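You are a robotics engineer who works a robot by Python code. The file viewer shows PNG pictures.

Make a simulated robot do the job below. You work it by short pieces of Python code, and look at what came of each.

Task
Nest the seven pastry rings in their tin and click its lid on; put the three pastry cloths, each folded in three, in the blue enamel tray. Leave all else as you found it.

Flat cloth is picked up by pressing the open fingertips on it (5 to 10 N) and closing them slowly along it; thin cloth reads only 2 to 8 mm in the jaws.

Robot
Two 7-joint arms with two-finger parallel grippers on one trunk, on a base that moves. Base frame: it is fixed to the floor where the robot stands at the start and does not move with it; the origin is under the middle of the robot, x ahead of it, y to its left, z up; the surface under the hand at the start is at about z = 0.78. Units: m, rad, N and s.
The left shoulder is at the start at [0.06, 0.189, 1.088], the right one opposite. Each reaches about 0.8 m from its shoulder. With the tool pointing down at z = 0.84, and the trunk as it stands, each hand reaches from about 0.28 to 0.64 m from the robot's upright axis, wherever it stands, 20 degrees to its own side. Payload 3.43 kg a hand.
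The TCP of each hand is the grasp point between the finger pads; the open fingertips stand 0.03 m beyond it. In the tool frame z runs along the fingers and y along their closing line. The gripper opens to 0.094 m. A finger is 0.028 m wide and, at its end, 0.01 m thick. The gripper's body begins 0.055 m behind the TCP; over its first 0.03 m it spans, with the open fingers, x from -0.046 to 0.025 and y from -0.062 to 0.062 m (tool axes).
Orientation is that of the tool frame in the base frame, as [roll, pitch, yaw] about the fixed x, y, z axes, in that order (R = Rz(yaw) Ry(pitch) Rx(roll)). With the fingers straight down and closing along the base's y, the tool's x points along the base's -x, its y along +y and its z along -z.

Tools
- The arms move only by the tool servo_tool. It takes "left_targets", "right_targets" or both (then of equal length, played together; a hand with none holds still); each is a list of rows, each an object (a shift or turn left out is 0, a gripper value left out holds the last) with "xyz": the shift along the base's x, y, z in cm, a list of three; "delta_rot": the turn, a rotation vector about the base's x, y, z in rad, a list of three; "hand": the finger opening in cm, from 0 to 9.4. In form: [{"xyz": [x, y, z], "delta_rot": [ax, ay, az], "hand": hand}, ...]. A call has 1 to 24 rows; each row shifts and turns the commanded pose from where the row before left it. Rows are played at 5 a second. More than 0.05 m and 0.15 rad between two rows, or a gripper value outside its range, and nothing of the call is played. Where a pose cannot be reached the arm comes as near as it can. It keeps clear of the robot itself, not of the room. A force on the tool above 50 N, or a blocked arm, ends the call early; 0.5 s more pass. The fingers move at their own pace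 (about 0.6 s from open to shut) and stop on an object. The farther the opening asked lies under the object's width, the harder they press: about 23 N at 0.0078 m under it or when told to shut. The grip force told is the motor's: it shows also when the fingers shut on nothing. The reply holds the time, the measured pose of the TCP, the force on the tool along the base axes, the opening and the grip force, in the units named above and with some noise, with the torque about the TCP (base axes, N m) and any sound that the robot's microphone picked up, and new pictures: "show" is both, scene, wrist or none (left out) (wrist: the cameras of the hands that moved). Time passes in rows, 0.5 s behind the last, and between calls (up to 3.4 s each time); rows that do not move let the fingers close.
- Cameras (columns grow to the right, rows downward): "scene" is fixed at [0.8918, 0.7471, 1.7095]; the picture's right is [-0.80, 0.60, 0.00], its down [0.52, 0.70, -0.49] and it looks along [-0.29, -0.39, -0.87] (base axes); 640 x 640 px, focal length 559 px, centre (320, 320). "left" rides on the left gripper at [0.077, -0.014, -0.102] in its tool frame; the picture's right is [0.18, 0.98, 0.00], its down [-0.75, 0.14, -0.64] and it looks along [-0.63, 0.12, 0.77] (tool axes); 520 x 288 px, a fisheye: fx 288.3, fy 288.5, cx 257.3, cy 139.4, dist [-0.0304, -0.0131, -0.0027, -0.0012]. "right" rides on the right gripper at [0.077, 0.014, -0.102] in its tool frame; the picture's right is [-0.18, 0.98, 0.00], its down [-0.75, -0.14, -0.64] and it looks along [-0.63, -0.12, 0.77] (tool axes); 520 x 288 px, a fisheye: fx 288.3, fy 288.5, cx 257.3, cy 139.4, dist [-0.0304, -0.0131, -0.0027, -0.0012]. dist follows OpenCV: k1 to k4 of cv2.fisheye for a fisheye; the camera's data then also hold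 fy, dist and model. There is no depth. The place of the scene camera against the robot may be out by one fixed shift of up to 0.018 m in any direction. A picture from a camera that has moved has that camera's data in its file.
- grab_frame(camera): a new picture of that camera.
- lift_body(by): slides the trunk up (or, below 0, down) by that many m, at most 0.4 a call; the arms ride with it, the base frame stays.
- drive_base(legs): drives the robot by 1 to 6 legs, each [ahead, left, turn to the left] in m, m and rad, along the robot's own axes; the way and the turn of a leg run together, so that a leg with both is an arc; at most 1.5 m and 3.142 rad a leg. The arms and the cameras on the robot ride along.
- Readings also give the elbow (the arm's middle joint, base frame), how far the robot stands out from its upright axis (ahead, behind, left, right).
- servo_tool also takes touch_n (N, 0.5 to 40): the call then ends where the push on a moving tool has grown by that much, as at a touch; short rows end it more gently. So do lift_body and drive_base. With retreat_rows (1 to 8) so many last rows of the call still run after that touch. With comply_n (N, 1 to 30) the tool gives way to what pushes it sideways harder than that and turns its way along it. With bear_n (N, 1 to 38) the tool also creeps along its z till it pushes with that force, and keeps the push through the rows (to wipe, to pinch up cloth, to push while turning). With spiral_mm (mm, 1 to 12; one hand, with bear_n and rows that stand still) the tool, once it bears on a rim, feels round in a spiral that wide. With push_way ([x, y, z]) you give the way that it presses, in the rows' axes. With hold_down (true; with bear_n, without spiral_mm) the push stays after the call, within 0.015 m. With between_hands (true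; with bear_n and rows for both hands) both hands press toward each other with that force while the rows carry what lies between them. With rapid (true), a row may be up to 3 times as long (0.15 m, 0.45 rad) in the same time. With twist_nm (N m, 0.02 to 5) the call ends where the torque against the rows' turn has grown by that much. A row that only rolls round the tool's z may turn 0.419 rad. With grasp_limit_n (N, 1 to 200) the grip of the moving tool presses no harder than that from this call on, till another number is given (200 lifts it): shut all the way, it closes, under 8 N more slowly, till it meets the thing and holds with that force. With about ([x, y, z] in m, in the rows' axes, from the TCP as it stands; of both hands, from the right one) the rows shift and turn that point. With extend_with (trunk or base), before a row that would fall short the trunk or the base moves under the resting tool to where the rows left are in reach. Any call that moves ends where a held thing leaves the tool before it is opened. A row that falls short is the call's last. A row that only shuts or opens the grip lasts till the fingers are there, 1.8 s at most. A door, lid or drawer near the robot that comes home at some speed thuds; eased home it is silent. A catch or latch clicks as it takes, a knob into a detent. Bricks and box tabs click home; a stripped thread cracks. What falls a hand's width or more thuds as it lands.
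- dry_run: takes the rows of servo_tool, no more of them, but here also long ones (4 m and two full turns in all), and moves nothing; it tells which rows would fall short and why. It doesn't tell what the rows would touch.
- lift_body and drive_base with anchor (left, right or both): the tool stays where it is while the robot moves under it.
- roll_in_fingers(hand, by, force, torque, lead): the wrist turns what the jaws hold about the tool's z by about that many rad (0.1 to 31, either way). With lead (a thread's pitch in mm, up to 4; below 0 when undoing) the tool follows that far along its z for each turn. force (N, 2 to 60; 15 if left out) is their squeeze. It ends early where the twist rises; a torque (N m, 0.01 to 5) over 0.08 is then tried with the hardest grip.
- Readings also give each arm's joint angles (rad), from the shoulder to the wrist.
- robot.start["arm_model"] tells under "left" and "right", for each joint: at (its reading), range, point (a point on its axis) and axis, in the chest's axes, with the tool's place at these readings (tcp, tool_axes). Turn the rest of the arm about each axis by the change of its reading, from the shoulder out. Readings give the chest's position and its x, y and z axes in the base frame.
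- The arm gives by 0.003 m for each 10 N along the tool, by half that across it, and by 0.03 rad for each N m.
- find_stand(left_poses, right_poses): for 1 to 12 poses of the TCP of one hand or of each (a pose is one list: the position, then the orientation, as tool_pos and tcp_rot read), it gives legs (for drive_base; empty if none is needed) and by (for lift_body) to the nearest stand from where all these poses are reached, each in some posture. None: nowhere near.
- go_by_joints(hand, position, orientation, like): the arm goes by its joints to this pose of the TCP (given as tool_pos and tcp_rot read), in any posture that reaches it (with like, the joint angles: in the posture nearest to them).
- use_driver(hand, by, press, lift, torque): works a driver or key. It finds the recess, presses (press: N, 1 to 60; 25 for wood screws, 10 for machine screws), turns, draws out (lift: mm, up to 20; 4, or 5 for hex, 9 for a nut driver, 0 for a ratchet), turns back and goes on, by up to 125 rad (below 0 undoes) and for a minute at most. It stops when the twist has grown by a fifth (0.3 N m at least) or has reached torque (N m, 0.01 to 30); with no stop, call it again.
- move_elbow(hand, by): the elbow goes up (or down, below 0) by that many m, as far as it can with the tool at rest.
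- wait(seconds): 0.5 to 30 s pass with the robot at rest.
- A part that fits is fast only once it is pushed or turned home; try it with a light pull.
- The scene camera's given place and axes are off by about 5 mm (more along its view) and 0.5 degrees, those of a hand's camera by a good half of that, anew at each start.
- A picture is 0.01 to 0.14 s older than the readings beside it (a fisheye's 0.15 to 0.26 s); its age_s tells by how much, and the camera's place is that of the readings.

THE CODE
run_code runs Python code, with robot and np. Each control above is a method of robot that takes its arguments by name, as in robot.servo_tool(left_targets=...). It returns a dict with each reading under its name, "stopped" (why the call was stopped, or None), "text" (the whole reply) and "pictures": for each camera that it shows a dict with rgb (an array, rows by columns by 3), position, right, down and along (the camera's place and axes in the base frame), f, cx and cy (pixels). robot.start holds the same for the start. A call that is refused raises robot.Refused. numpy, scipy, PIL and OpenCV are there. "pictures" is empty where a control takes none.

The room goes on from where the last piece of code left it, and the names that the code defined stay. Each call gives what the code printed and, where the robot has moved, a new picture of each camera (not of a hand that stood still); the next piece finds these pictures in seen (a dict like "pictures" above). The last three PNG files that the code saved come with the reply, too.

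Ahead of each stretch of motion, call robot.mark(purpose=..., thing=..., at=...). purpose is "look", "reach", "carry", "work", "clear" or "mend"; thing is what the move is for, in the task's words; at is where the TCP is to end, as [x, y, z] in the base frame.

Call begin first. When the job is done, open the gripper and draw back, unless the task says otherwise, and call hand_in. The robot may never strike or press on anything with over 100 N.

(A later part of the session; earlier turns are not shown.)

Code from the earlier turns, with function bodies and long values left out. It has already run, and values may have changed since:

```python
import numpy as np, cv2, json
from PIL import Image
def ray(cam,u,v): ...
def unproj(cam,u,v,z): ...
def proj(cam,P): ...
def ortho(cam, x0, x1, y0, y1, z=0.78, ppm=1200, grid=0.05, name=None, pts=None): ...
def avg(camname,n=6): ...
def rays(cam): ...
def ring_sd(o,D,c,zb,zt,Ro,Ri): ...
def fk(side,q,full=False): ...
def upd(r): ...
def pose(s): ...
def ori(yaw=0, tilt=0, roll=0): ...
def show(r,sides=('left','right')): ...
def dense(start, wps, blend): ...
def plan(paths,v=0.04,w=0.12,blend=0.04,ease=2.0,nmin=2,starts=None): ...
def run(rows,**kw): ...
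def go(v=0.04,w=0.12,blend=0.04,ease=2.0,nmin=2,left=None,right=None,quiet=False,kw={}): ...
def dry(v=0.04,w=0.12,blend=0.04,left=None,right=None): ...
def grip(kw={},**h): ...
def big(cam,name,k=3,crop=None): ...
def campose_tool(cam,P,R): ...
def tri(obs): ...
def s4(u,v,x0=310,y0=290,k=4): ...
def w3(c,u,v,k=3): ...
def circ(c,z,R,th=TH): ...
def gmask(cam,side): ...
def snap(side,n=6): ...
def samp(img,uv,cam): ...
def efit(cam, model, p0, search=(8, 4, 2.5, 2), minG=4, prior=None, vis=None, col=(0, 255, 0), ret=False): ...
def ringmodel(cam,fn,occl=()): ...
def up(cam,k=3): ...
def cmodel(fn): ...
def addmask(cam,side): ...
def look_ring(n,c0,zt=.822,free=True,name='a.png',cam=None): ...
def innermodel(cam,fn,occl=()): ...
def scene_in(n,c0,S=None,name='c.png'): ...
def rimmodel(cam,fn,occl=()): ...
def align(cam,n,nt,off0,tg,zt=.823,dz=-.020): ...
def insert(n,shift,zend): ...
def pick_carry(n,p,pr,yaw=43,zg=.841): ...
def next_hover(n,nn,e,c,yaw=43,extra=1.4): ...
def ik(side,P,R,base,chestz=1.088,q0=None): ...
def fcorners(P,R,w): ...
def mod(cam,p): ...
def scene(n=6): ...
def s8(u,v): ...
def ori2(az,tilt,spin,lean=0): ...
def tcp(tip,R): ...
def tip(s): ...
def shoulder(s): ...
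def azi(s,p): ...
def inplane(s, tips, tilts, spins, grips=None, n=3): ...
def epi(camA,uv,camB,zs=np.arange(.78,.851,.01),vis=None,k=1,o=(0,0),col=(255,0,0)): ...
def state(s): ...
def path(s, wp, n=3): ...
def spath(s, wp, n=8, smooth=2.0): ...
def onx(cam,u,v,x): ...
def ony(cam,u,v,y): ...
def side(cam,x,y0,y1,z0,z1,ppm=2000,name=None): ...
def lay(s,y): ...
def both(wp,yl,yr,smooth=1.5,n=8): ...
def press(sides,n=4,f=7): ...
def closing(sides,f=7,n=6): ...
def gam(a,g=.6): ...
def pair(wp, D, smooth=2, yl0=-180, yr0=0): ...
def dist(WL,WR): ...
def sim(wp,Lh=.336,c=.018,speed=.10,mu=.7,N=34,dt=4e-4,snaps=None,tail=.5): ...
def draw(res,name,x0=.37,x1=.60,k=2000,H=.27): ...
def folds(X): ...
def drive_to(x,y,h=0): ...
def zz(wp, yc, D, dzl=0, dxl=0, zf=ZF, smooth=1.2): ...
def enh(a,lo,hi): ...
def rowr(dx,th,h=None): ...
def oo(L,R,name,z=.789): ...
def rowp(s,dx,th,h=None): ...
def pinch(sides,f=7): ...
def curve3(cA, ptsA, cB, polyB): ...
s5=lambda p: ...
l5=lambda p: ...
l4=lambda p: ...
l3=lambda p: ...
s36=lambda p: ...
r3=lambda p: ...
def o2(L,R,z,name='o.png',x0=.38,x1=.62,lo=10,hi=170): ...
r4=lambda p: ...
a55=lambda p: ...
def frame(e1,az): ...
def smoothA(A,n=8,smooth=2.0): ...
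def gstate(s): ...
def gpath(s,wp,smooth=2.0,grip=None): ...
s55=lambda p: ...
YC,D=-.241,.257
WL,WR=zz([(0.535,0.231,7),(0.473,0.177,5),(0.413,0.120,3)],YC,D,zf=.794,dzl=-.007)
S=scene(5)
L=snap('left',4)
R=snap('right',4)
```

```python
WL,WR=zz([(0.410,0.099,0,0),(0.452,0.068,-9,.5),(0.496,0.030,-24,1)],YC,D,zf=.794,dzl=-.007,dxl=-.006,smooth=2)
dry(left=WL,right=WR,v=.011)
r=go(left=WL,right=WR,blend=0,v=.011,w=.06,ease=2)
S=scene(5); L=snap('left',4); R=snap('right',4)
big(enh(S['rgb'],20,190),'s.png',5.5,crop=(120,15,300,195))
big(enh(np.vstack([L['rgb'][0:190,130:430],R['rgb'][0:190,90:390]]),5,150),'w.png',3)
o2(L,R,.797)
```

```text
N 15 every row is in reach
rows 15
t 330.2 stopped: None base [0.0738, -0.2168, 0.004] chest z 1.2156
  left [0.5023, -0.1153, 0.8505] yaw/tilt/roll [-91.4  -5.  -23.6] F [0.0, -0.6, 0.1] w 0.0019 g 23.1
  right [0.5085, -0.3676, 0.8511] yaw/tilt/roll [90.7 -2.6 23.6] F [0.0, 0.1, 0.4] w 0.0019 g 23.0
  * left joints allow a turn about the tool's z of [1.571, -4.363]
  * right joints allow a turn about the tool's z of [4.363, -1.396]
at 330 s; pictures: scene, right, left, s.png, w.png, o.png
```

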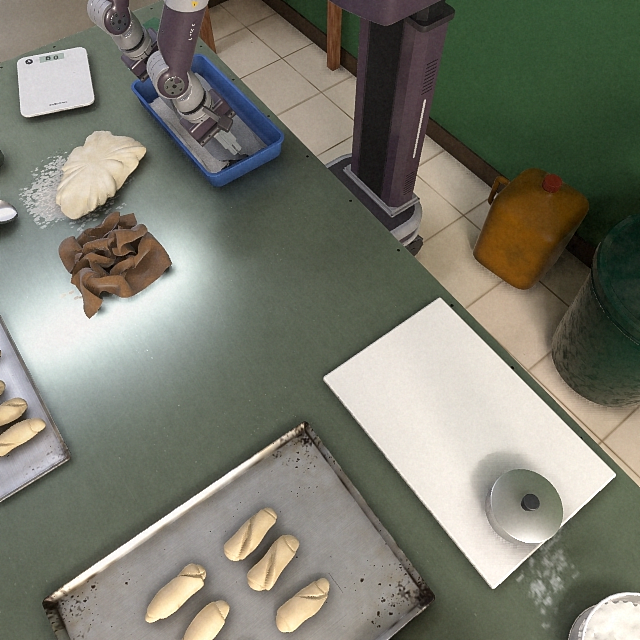

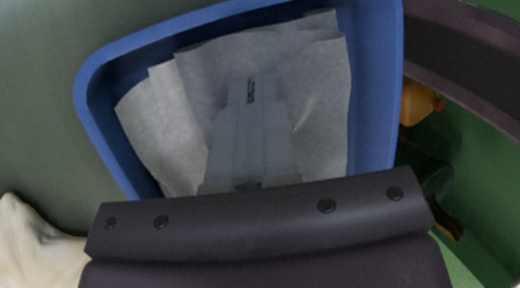

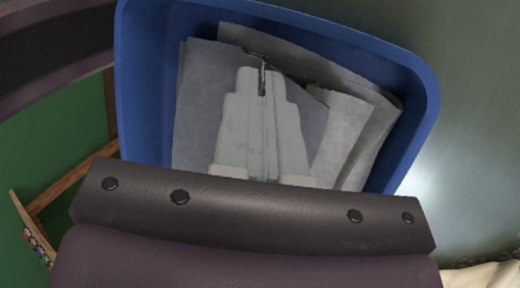

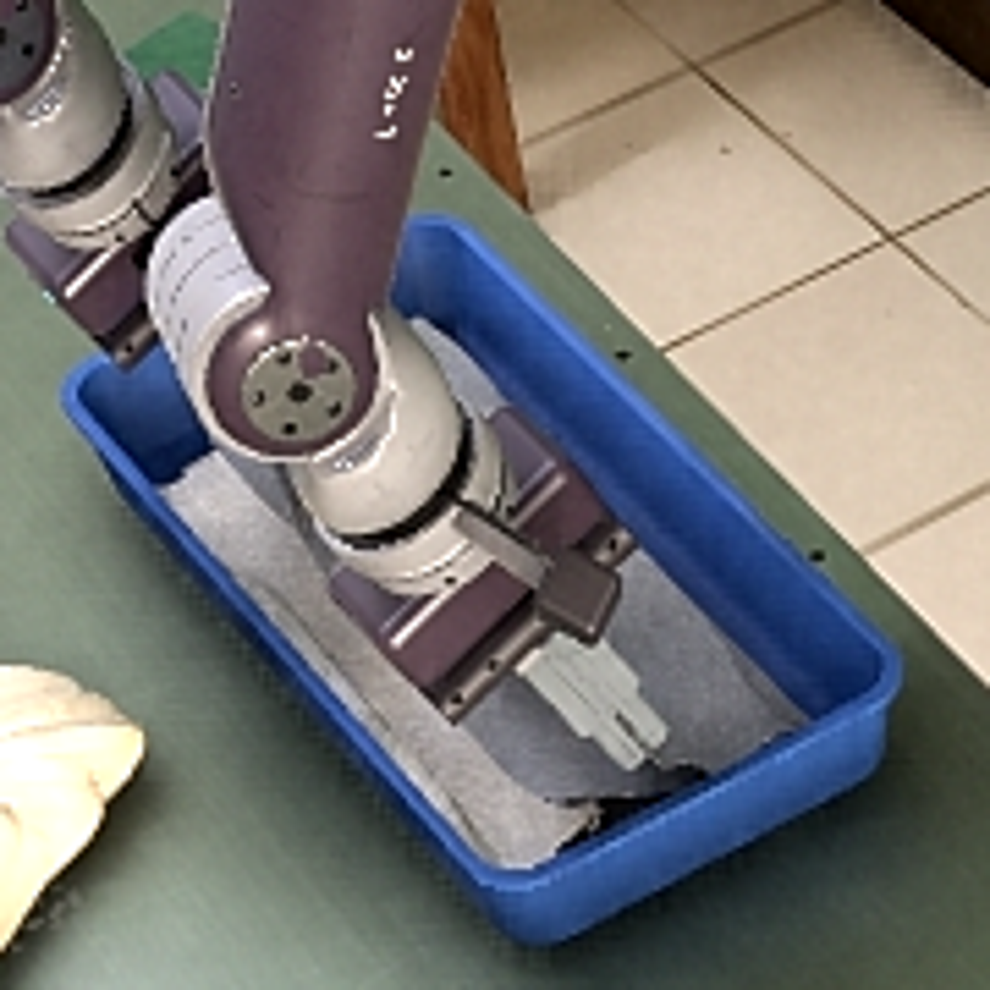

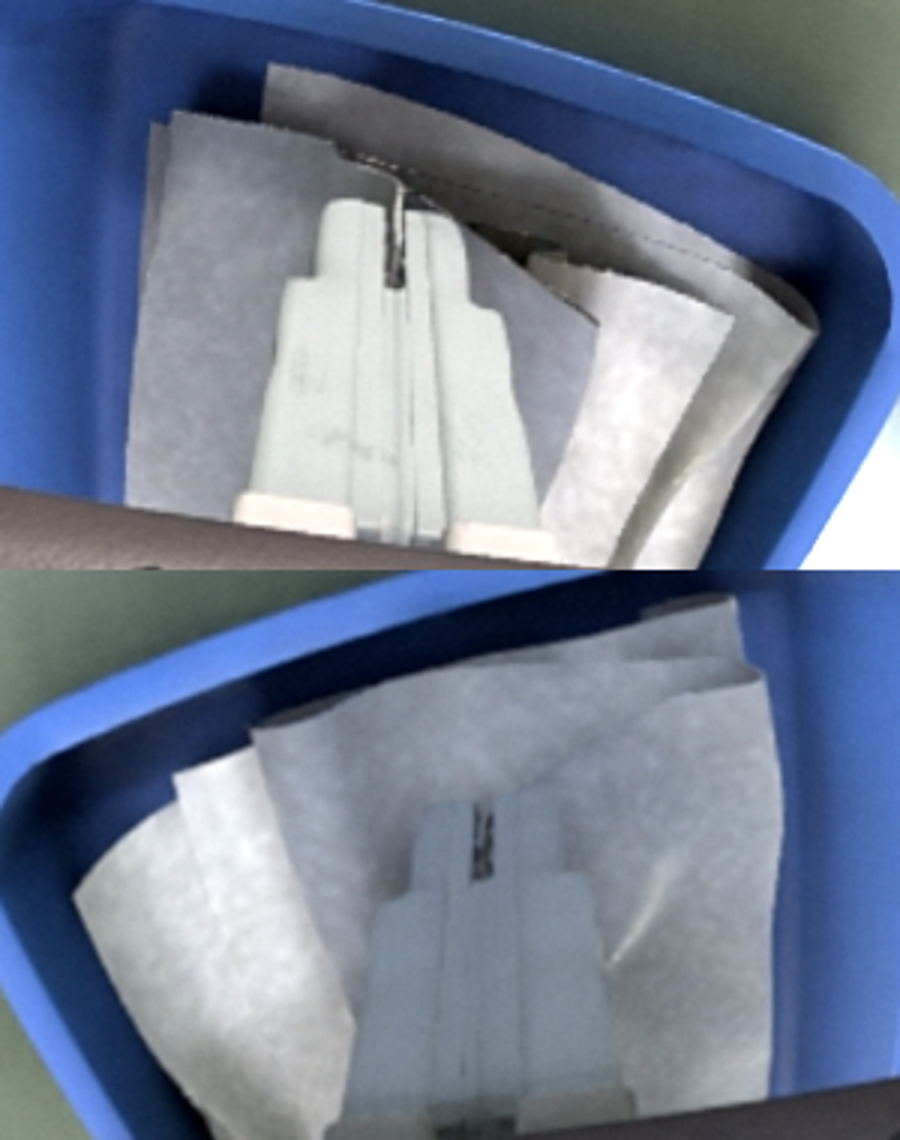

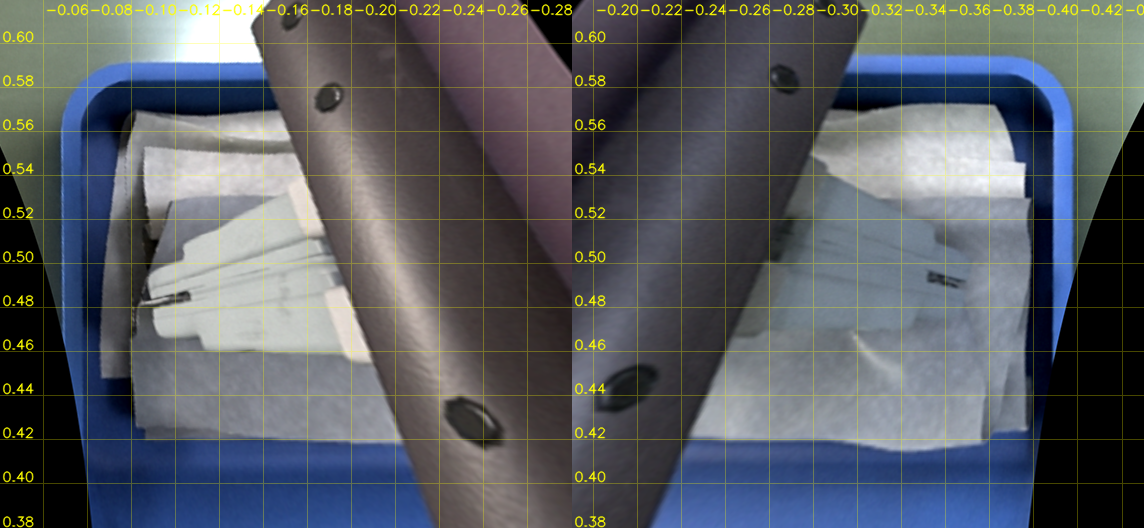

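```python
WL,WR=zz([(0.503,0.022,-31,1)],YC,D,zf=.794,dxl=-.008,smooth=0)
r=go(left=WL,right=WR,blend=0,v=.008,w=.05,ease=1)
robot.mark(purpose='clear',thing='grey pastry cloth',at=[0.54,-0.37,1.0])
r=grip(left=2.2,right=2.2)
tl,tr=tip('left'),tip('right')
WL=spath('left',[(tl+[.022,0,.012],-29,-90,2.2),(tl+[.04,0,.07],-15,-90,3),([0.54,-0.10,0.975],8,-90,4.2)],smooth=1.5)
WR=spath('right',[(tr+[.022,0,.012],-29,90,2.2),(tr+[.04,0,.07],-15,90,3),([0.54,-0.36,0.975],8,90,4.2)],smooth=1.5)
dry(left=WL,right=WR)
r=go(left=WL,right=WR,blend=0,v=.025,w=.09,ease=3)
S=scene(10); L=snap('left',6); R=snap('right',6)
big(enh(S['rgb'],20,190),'s.png',6.5,crop=(125,40,295,195))
o2(L,R,.80)
```

```text
rows 4
t 331.3 stopped: None base [0.0738, -0.2168, 0.004] chest z 1.2156
  left [0.5035, -0.1152, 0.8466] yaw/tilt/roll [-91.4  -6.  -26.7] F [0.1, -0.3, 0.3] w 0.0019 g 22.8
  right [0.5127, -0.3682, 0.8472] yaw/tilt/roll [90.4 -2.8 27. ] F [-0.4, 0.4, 0.5] w 0.0019 g 23.0
  * left hand out of reach, approached as far as the arm can row 3 (row 3: joint 6 at its end (1 is at the shoulder); short by 0.006 m and 0.035 rad)
  * right hand out of reach, approached as far as the arm can row 3 (row 3: joint 6 at its end (1 is at the shoulder); short by 0.004 m and 0.035 rad)
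  * left joints allow a turn about the tool's z of [1.571, -4.363]
  * right joints allow a turn about the tool's z of [4.363, -1.396]
t 332.3 stopped: None base [0.0738, -0.2168, 0.004] chest z 1.2156
  left [0.5036, -0.1147, 0.8464] yaw/tilt/roll [-91.5  -6.  -26.8] F [0.1, -0.7, 0.1] w 0.0217 g 0.0
  right [0.5126, -0.3684, 0.8471] yaw/tilt/roll [90.4 -2.8 27.1] F [-0.4, 0.5, 0.7] w 0.0217 g 0.1
  * left_mean force [0.1, -0.55, 0.11]
  * right_mean force [-0.23, 0.41, 0.72]
  * left joints allow a turn about the tool's z of [1.571, -4.363]
  * right joints allow a turn about the tool's z of [4.363, -1.396]
N 8 left hand would fall short: row 1, 2 (row 1: joint 6 at its end (1 is at the shoulder); short by 0.009 m and 0.017 rad; another posture of the arm reaches the last pose; with extend_with the robot looks for a place from which the rows are in reach)
right hand would fall short: row 1 (row 1: joint 6 at its end (1 is at the shoulder); short by 0.009 m and 0.017 rad; another posture of the arm reaches the last pose; with extend_with the robot looks for a place from which the rows are in reach)
rows 12
t 332.7 stopped: None base [0.0738, -0.2168, 0.004] chest z 1.2156
  left [0.5037, -0.1147, 0.8465] yaw/tilt/roll [-91.5  -6.  -26.8] F [0.0, -0.4, 0.0] w 0.0217 g 0.1
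  right [0.5129, -0.368, 0.8483] yaw/tilt/roll [90.4 -2.8 27.1] F [-0.2, 0.3, 0.4] w 0.0217 g 0.0
  * left hand out of reach, approached as far as the arm can row 1 (row 1: joint 6 at its end (1 is at the shoulder); short by 0.003 m and 0.0 rad)
  * right hand out of reach, approached as far as the arm can row 1 (row 1: joint 6 at its end (1 is at the shoulder); short by 0.003 m and 0.0 rad)
  * left joints allow a turn about the tool's z of [1.571, -4.363]
  * right joints allow a turn about the tool's z of [4.363, -1.396]
at 333 s; pictures: scene, right, left, s.png, o.png
```

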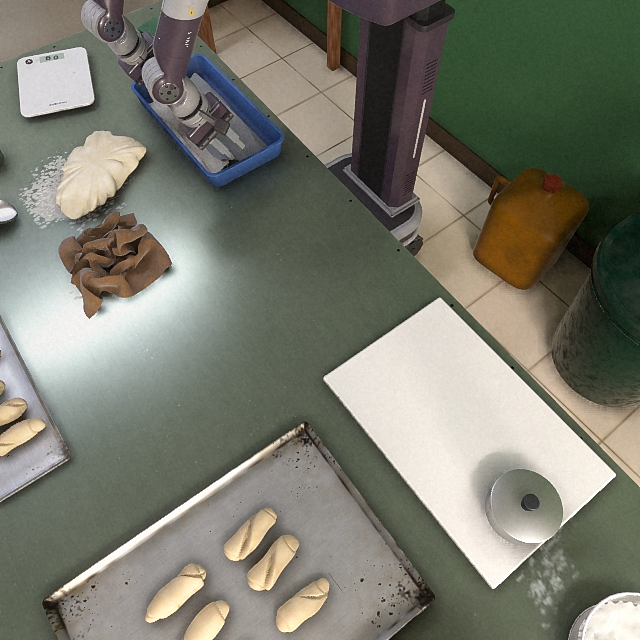

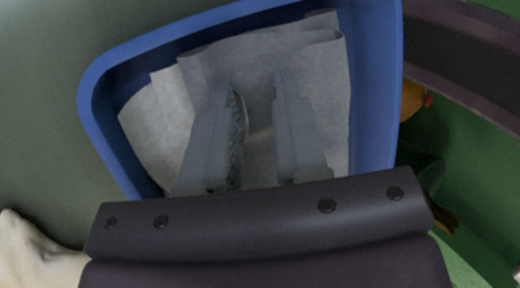

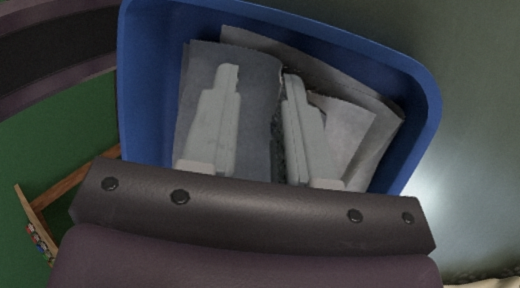

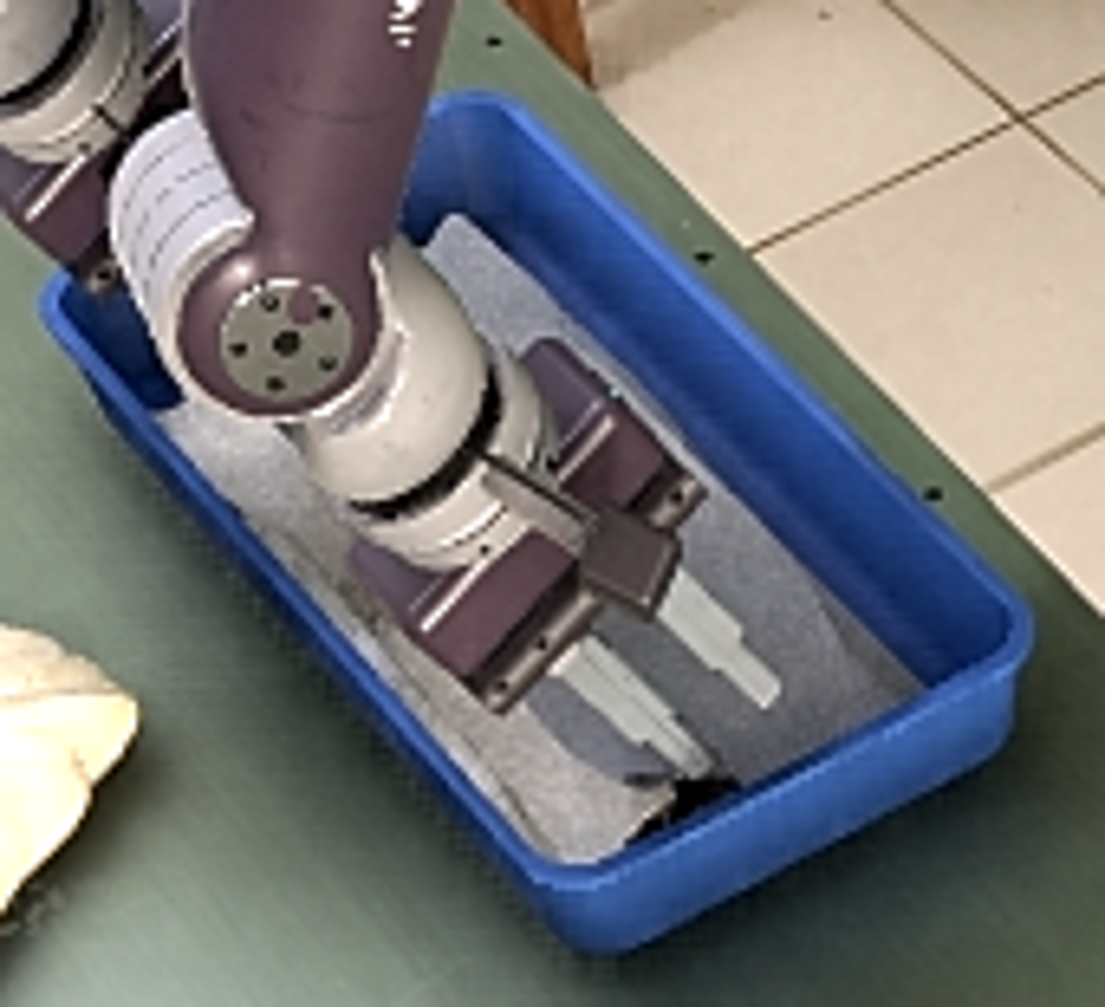

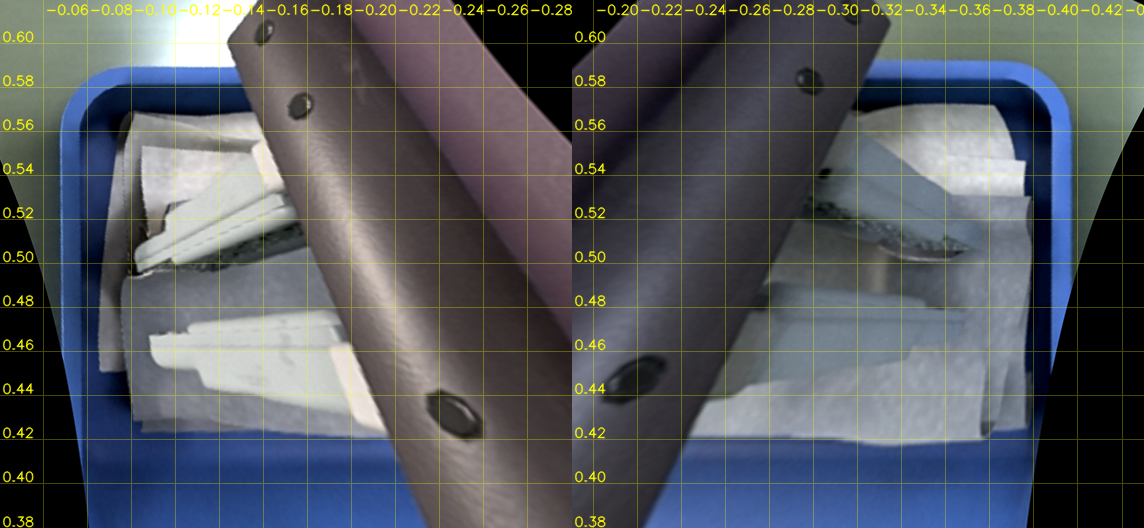

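```python
def goc(v=.03,w=.1,ease=2,blend=0,kw={},**paths):
    rows,g=plan(paths,v,w,blend); N=len(next(iter(rows.values())))
    if N>24: rows,g=plan(paths,v*N/20,w*N/20,blend)
    t=robot.dry_run(**{s+'_targets':x for s,x in rows.items()})['text']
    if 'every row' not in t: print('NOT RUN:',t); return None
    return go(v=v,w=w,ease=ease,blend=blend,kw=kw,**paths)
tl,tr=tip('left'),tip('right')
WL=spath('left',[(tl+[.020,0,.008],-19,-90,2.2),(tl+[.034,0,.07],-9,-90,3),([0.54,-0.10,0.975],8,-90,4.2)],smooth=1.5)
WR=spath('right',[(tr+[.020,0,.008],-19,90,2.2),(tr+[.034,0,.07],-9,90,3),([0.54,-0.36,0.975],8,90,4.2)],smooth=1.5)
r=goc(left=WL,right=WR,v=.025,w=.08,ease=3)
S=scene(10); L=snap('left',6); R=snap('right',6)
big(enh(S['rgb'],20,190),'s.png',6.5,crop=(125,40,295,195))
o2(L,R,.80)
```

```text
rows 11
t 335.6 stopped: None base [0.0738, -0.2168, 0.004] chest z 1.2194
  left [0.5364, -0.0994, 1.0053] yaw/tilt/roll [-90.1   1.8   7.8] F [0.6, -0.2, 0.2] w 0.0428 g 0.0
  right [0.5352, -0.3604, 1.0045] yaw/tilt/roll [90.3  1.  -7.8] F [-0.3, 0.5, 0.2] w 0.0418 g 0.1
  * left joints allow a turn about the tool's z of [1.571, -4.363]
  * right joints allow a turn about the tool's z of [4.363, -1.571]
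at 336 s; pictures: scene, right, left, s.png, o.png
```

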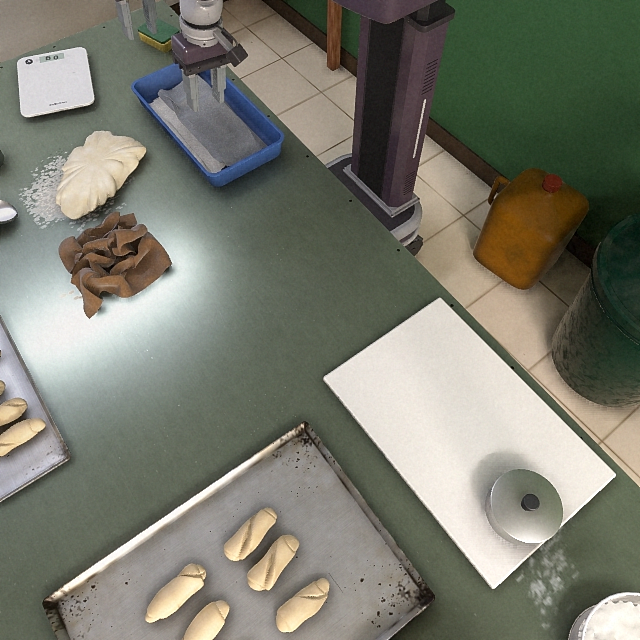

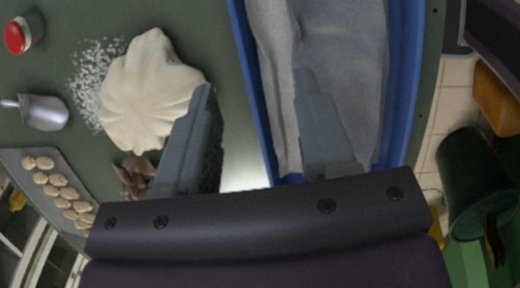

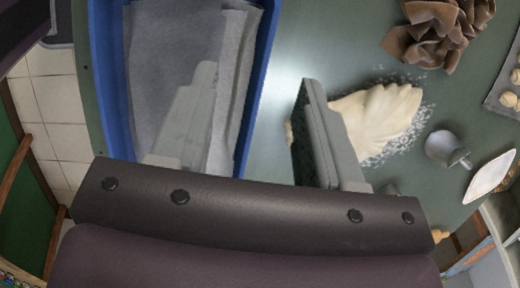

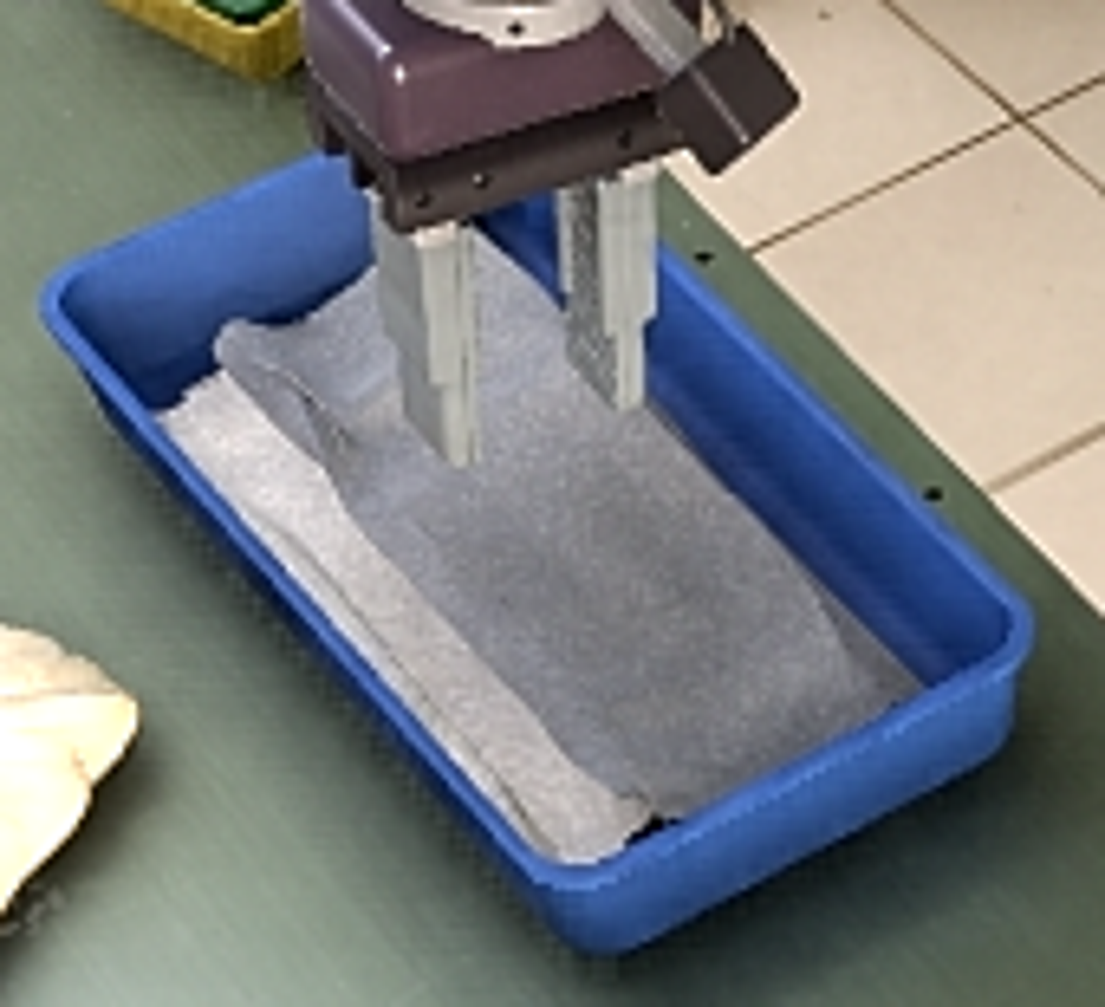

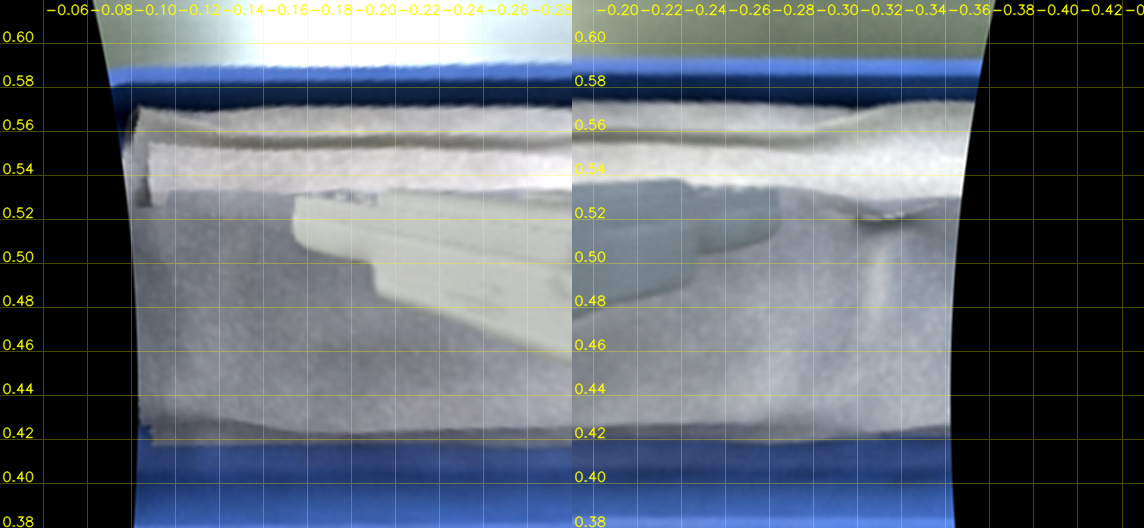

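```python
S=scene(20); L=snap('left',12)
big(enh(S['rgb'],10,170),'s.png',8,crop=(50,200,185,330))
big(enh(L['rgb'][0:100,370:510],15,130),'w.png',8)
a=ortho(dict(S,rgb=enh(S['rgb'],10,170)),0.70,0.96,-0.18,0.09,z=.785,ppm=2200,grid=.02); b=ortho(dict(L,rgb=enh(L['rgb'],15,130)),0.70,0.96,-0.18,0.09,z=.785,ppm=2200,grid=.02)
Image.fromarray(np.hstack([a,b])).save('o.png')
Sb,Lb=S,L
```

```text
at 336 s; pictures: s.png, w.png, o.png
```

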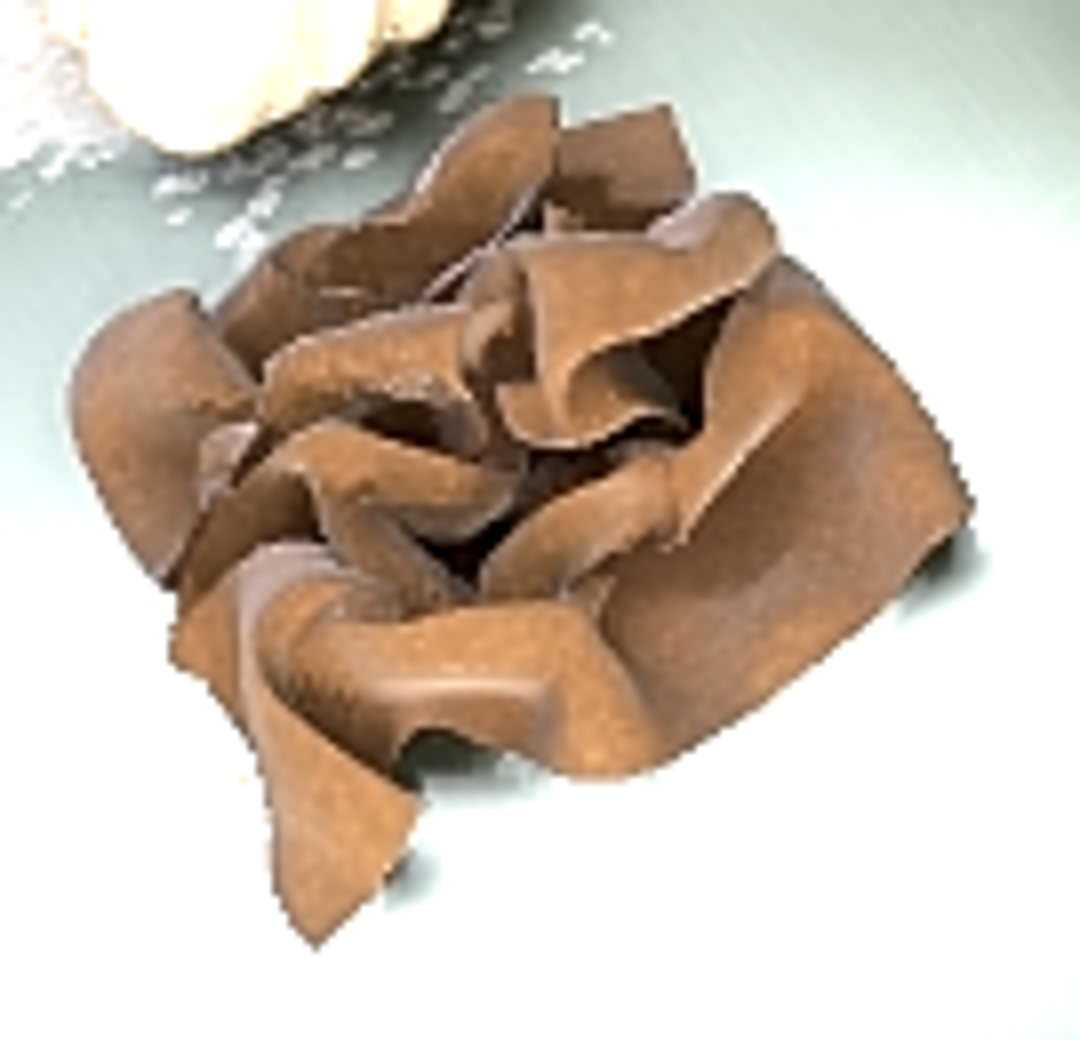

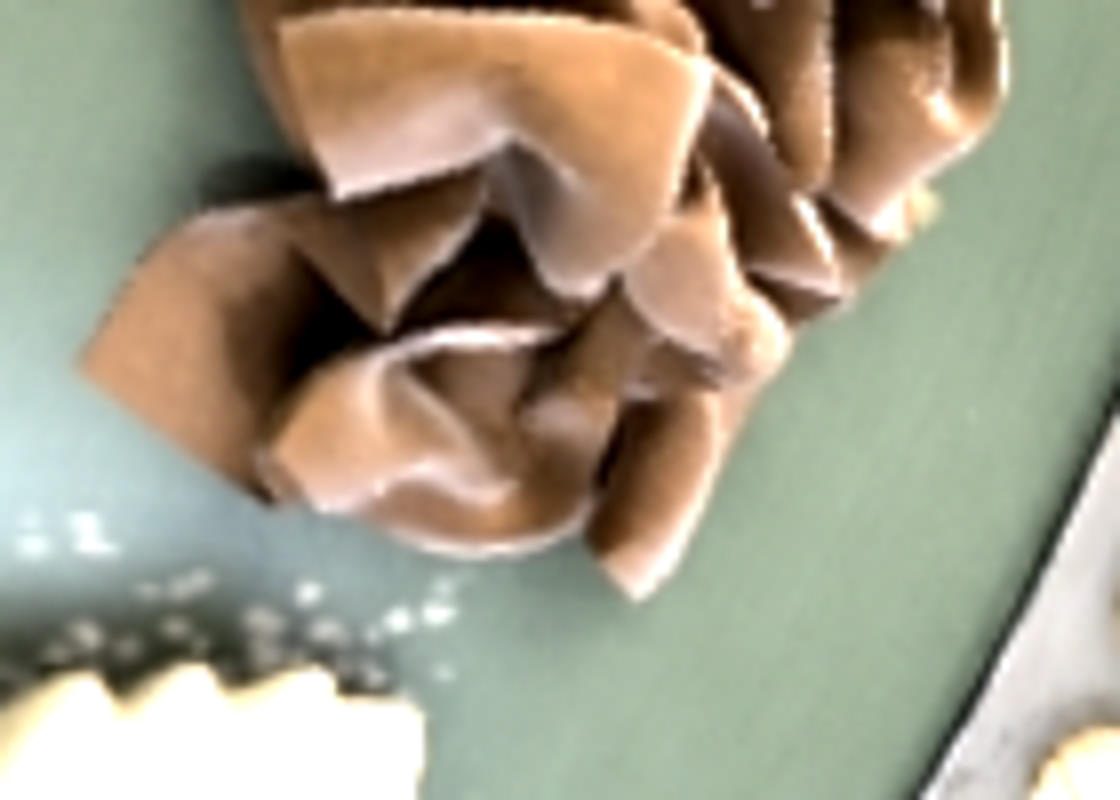

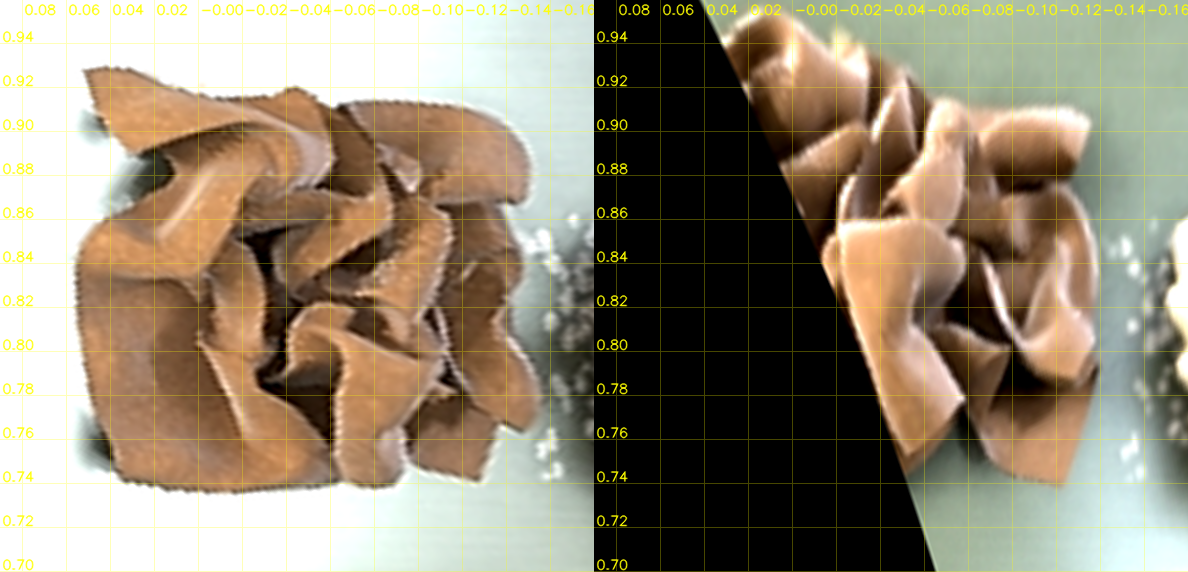

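```python
robot.mark(purpose='reach',thing='brown pastry cloth',at=[0.58,-0.06,1.0])
r=drive_to(.115,.075)
L=snap('left',12); R=snap('right',12); S=scene(10)
big(enh(np.vstack([L['rgb'],R['rgb']]),10,150),'w.png',2)
a=ortho(dict(L,rgb=enh(L['rgb'],15,140)),0.70,0.90,-0.08,0.10,z=.785,ppm=3200,grid=.02); b=ortho(dict(R,rgb=enh(R['rgb'],15,130)),0.70,0.90,-0.08,0.10,z=.785,ppm=3200,grid=.02)
Image.fromarray(np.hstack([a,b])).save('o.png')
```

```text
t 338.1 stopped: None base [0.1126, 0.0702, -0.011] chest z 1.2194
  left [0.5819, 0.1857, 1.0048] yaw/tilt/roll [-90.6   1.6   7.7] F [0.0, -0.1, 0.3] w 0.0428 g 0.0
  right [0.5788, -0.076, 1.0055] yaw/tilt/roll [89.8  0.9 -7.8] F [-0.4, 0.4, 0.2] w 0.0418 g 0.0
at 338 s; pictures: scene, right, left, w.png, o.png
```

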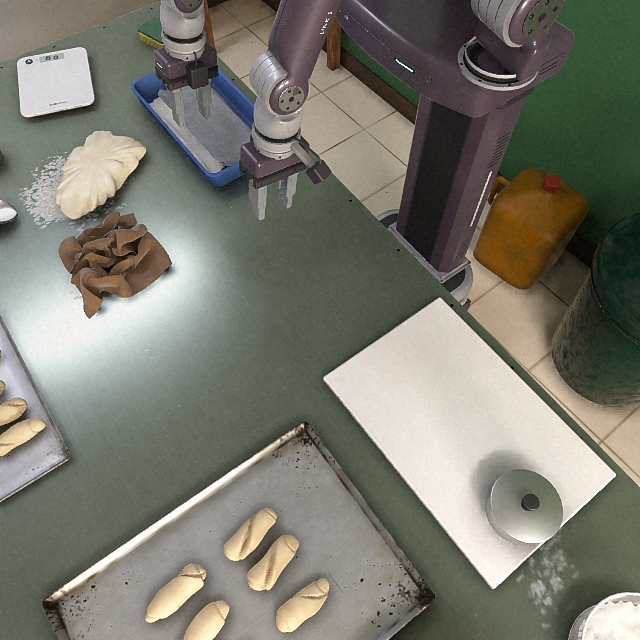

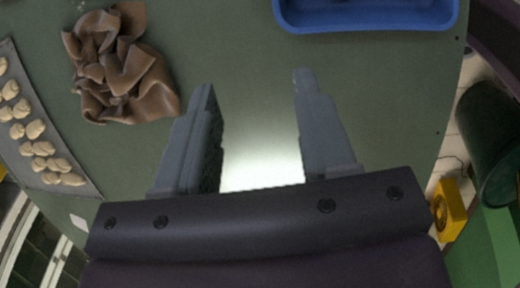

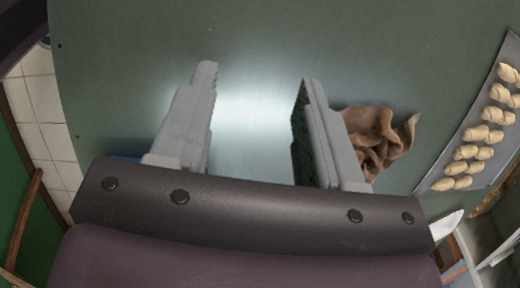

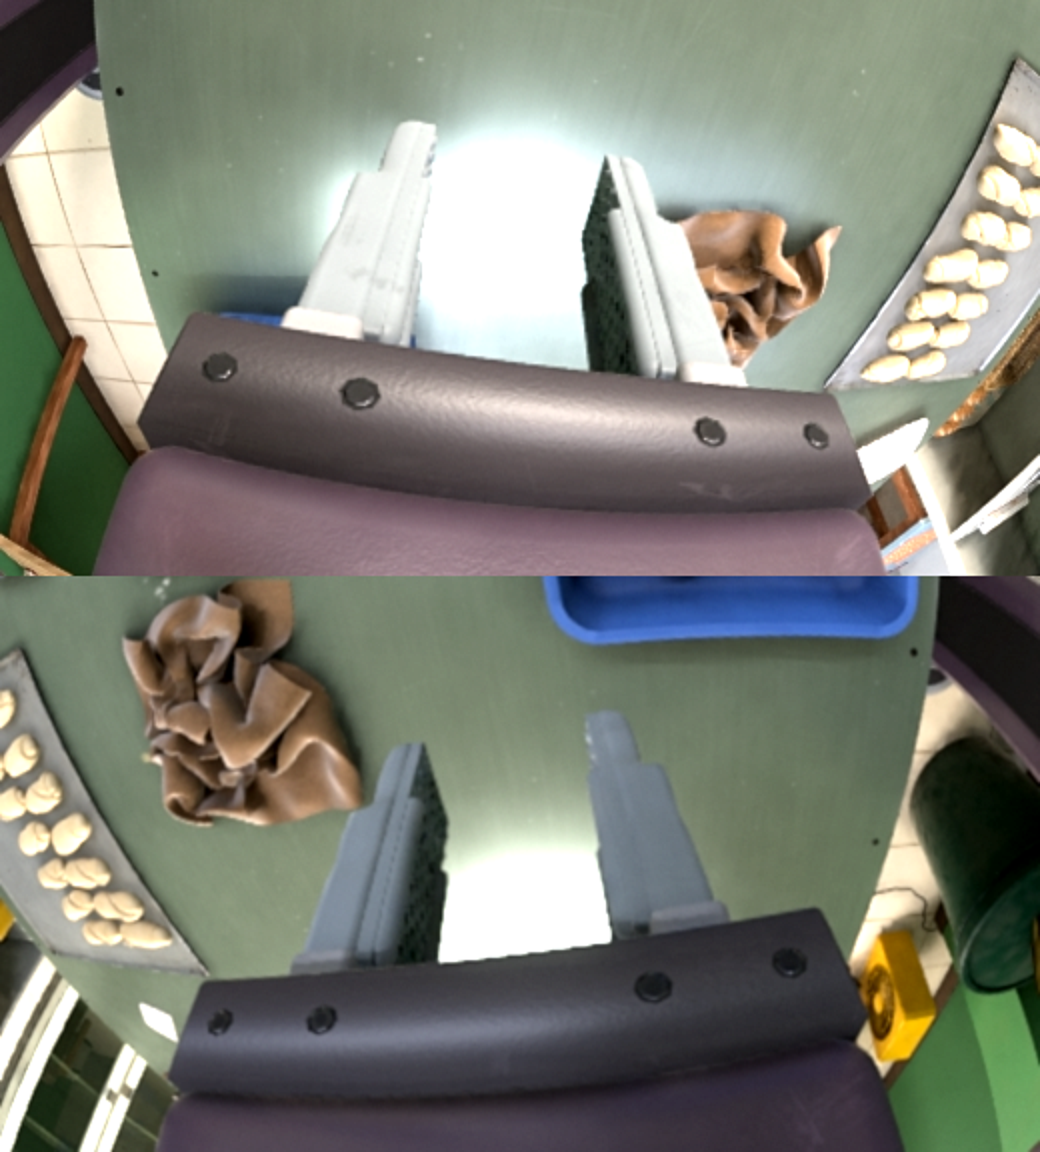

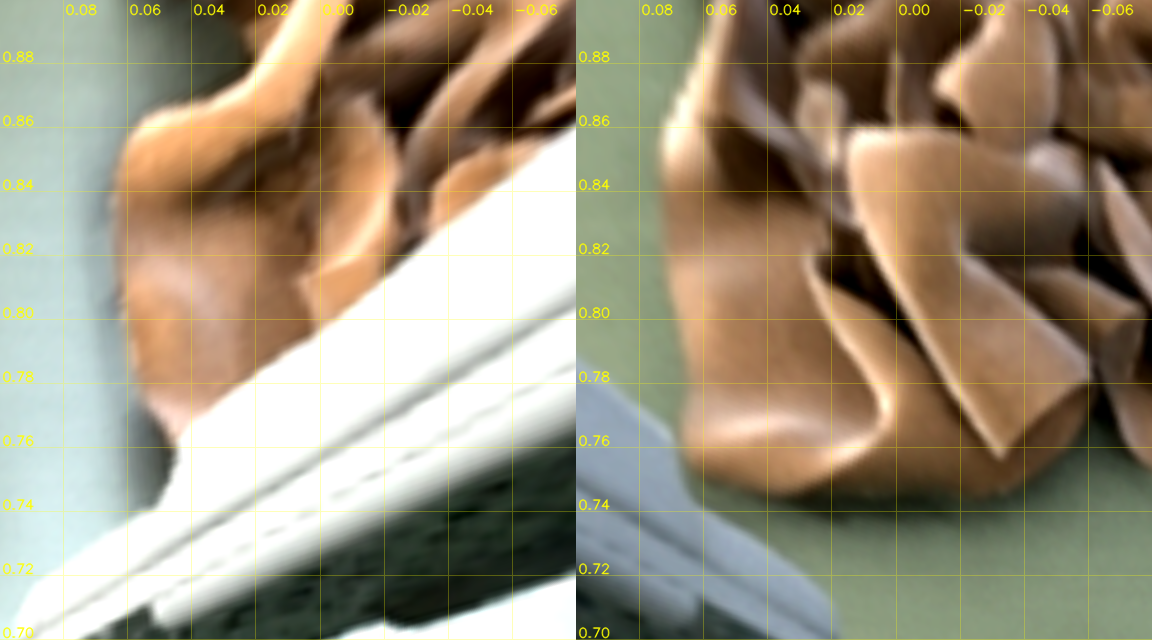

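```python
big(enh(R['rgb'][20:135,90:200],15,125),'w.png',9)
big(enh(S['rgb'],10,200),'s.png',11,crop=(105,220,185,305))
R0b,S0b,L0b=R,S,L
```

```text
at 338 s; pictures: w.png, s.png
```

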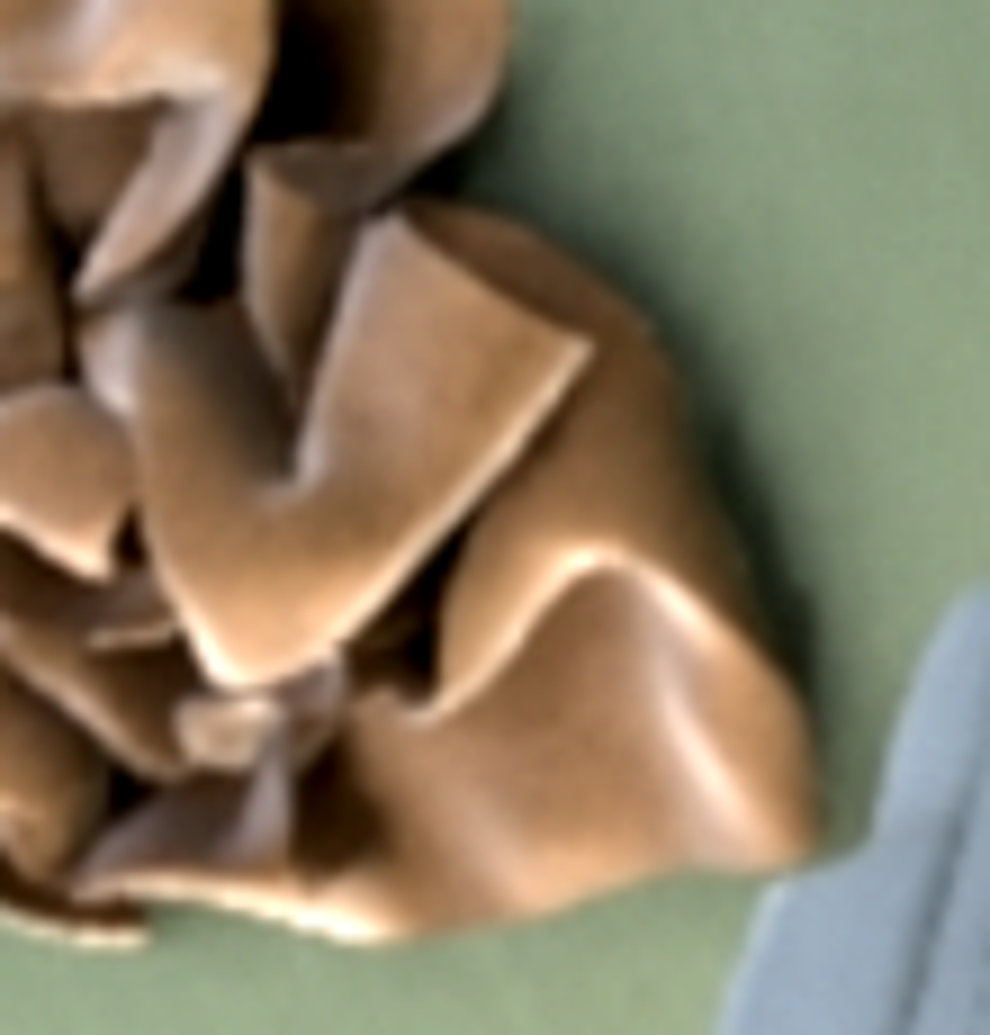

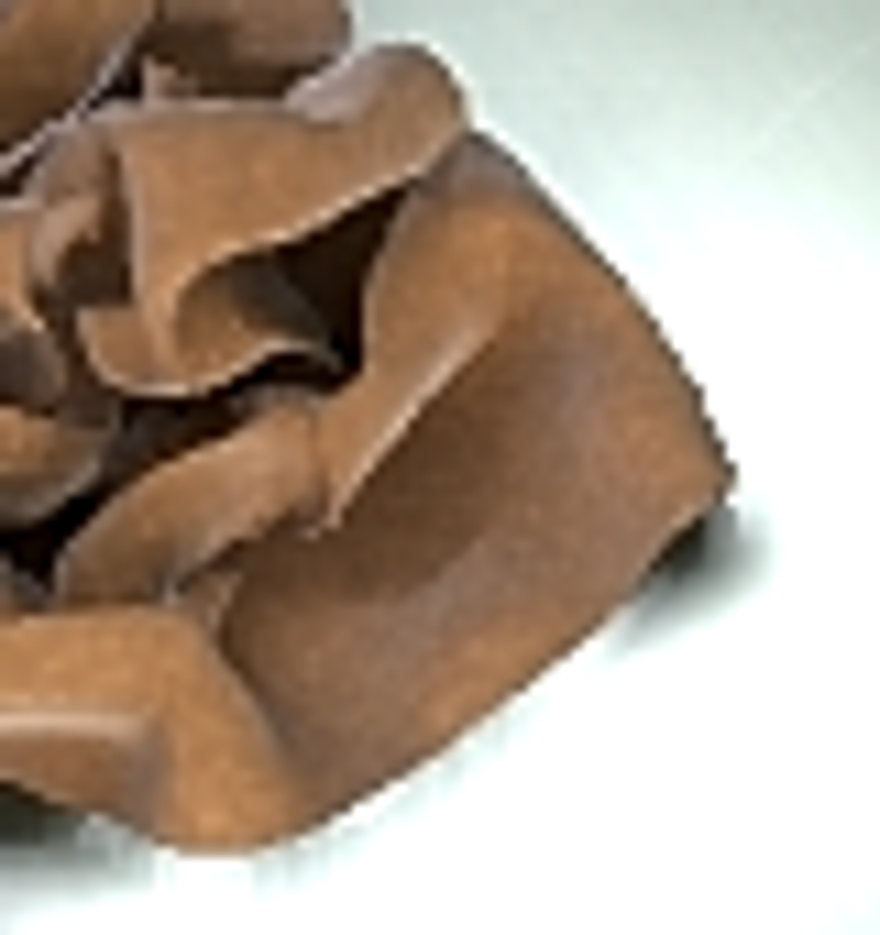

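```python
for tilt in (8,12,16):
    W=spath('left',[([0.72,0.07,0.89],tilt,-90,4.5),([0.752,0.040,0.83],tilt,-90,4.5),([0.756,0.038,0.788],tilt,-90,4.5)],smooth=2.5); dry(left=W)
```

```text
N 10 left hand would fall short: row 8, 9 (row 8: joint 6 at its end (1 is at the shoulder); short by 0.011 m and 0.0 rad; no clear posture reaches the last pose from here; it does with the base 0.1 m ahead and 0.0 to the left; it does with the tool turned by [0.0, -0.524, 0.017] rad about the base axes; with extend_with the robot looks for a place from which the rows are in reach)
N 10 left hand would fall short: row 9, 10 (row 9: the arm is stretched; short by 0.009 m and 0.0 rad; the last pose is in reach with the trunk moved by -0.05 m; with extend_with the robot looks for a place from which the rows are in reach)
N 10 every row is in reach
at 338 s; pictures: scene
```

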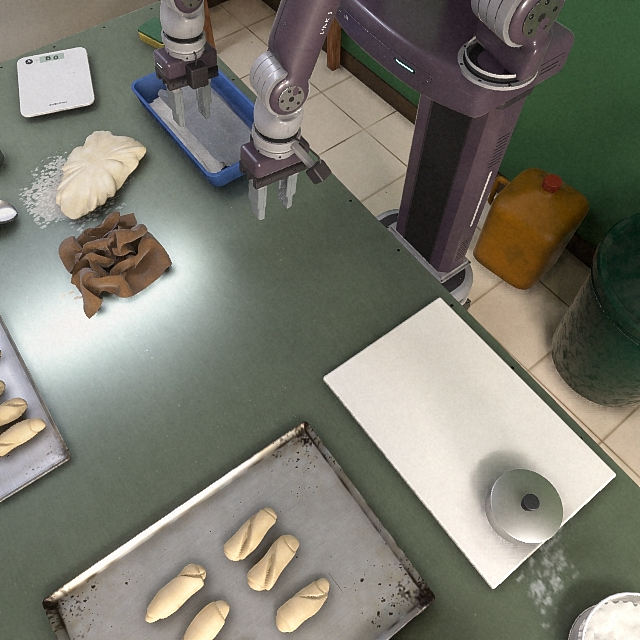

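```python
W=spath('left',[([0.715,0.075,0.90],17,-90,4.5),([0.742,0.044,0.835],18,-90,4.5)],smooth=2.5)
robot.mark(purpose='reach',thing='brown pastry cloth',at=[0.747,0.041,0.818])
r=goc(left=W,v=.035,ease=2)
L=snap('left',8)
big(enh(L['rgb'][0:190,170:460],10,170),'w.png',4)
ortho(dict(L,rgb=enh(L['rgb'],15,160)),0.70,0.86,-0.04,0.10,z=.785,ppm=5000,grid=.02,name='o.png')
```

```text
rows 10
t 341.2 stopped: None base [0.1126, 0.0701, -0.011] chest z 1.2109
  left [0.7323, 0.0463, 0.8641] yaw/tilt/roll [-90.9   6.3  16.7] F [0.4, -0.7, 0.5] w 0.0459 g 0.1
  * left joints allow a turn about the tool's z of [1.745, -4.189]
at 341 s; pictures: scene, left, w.png, o.png
```

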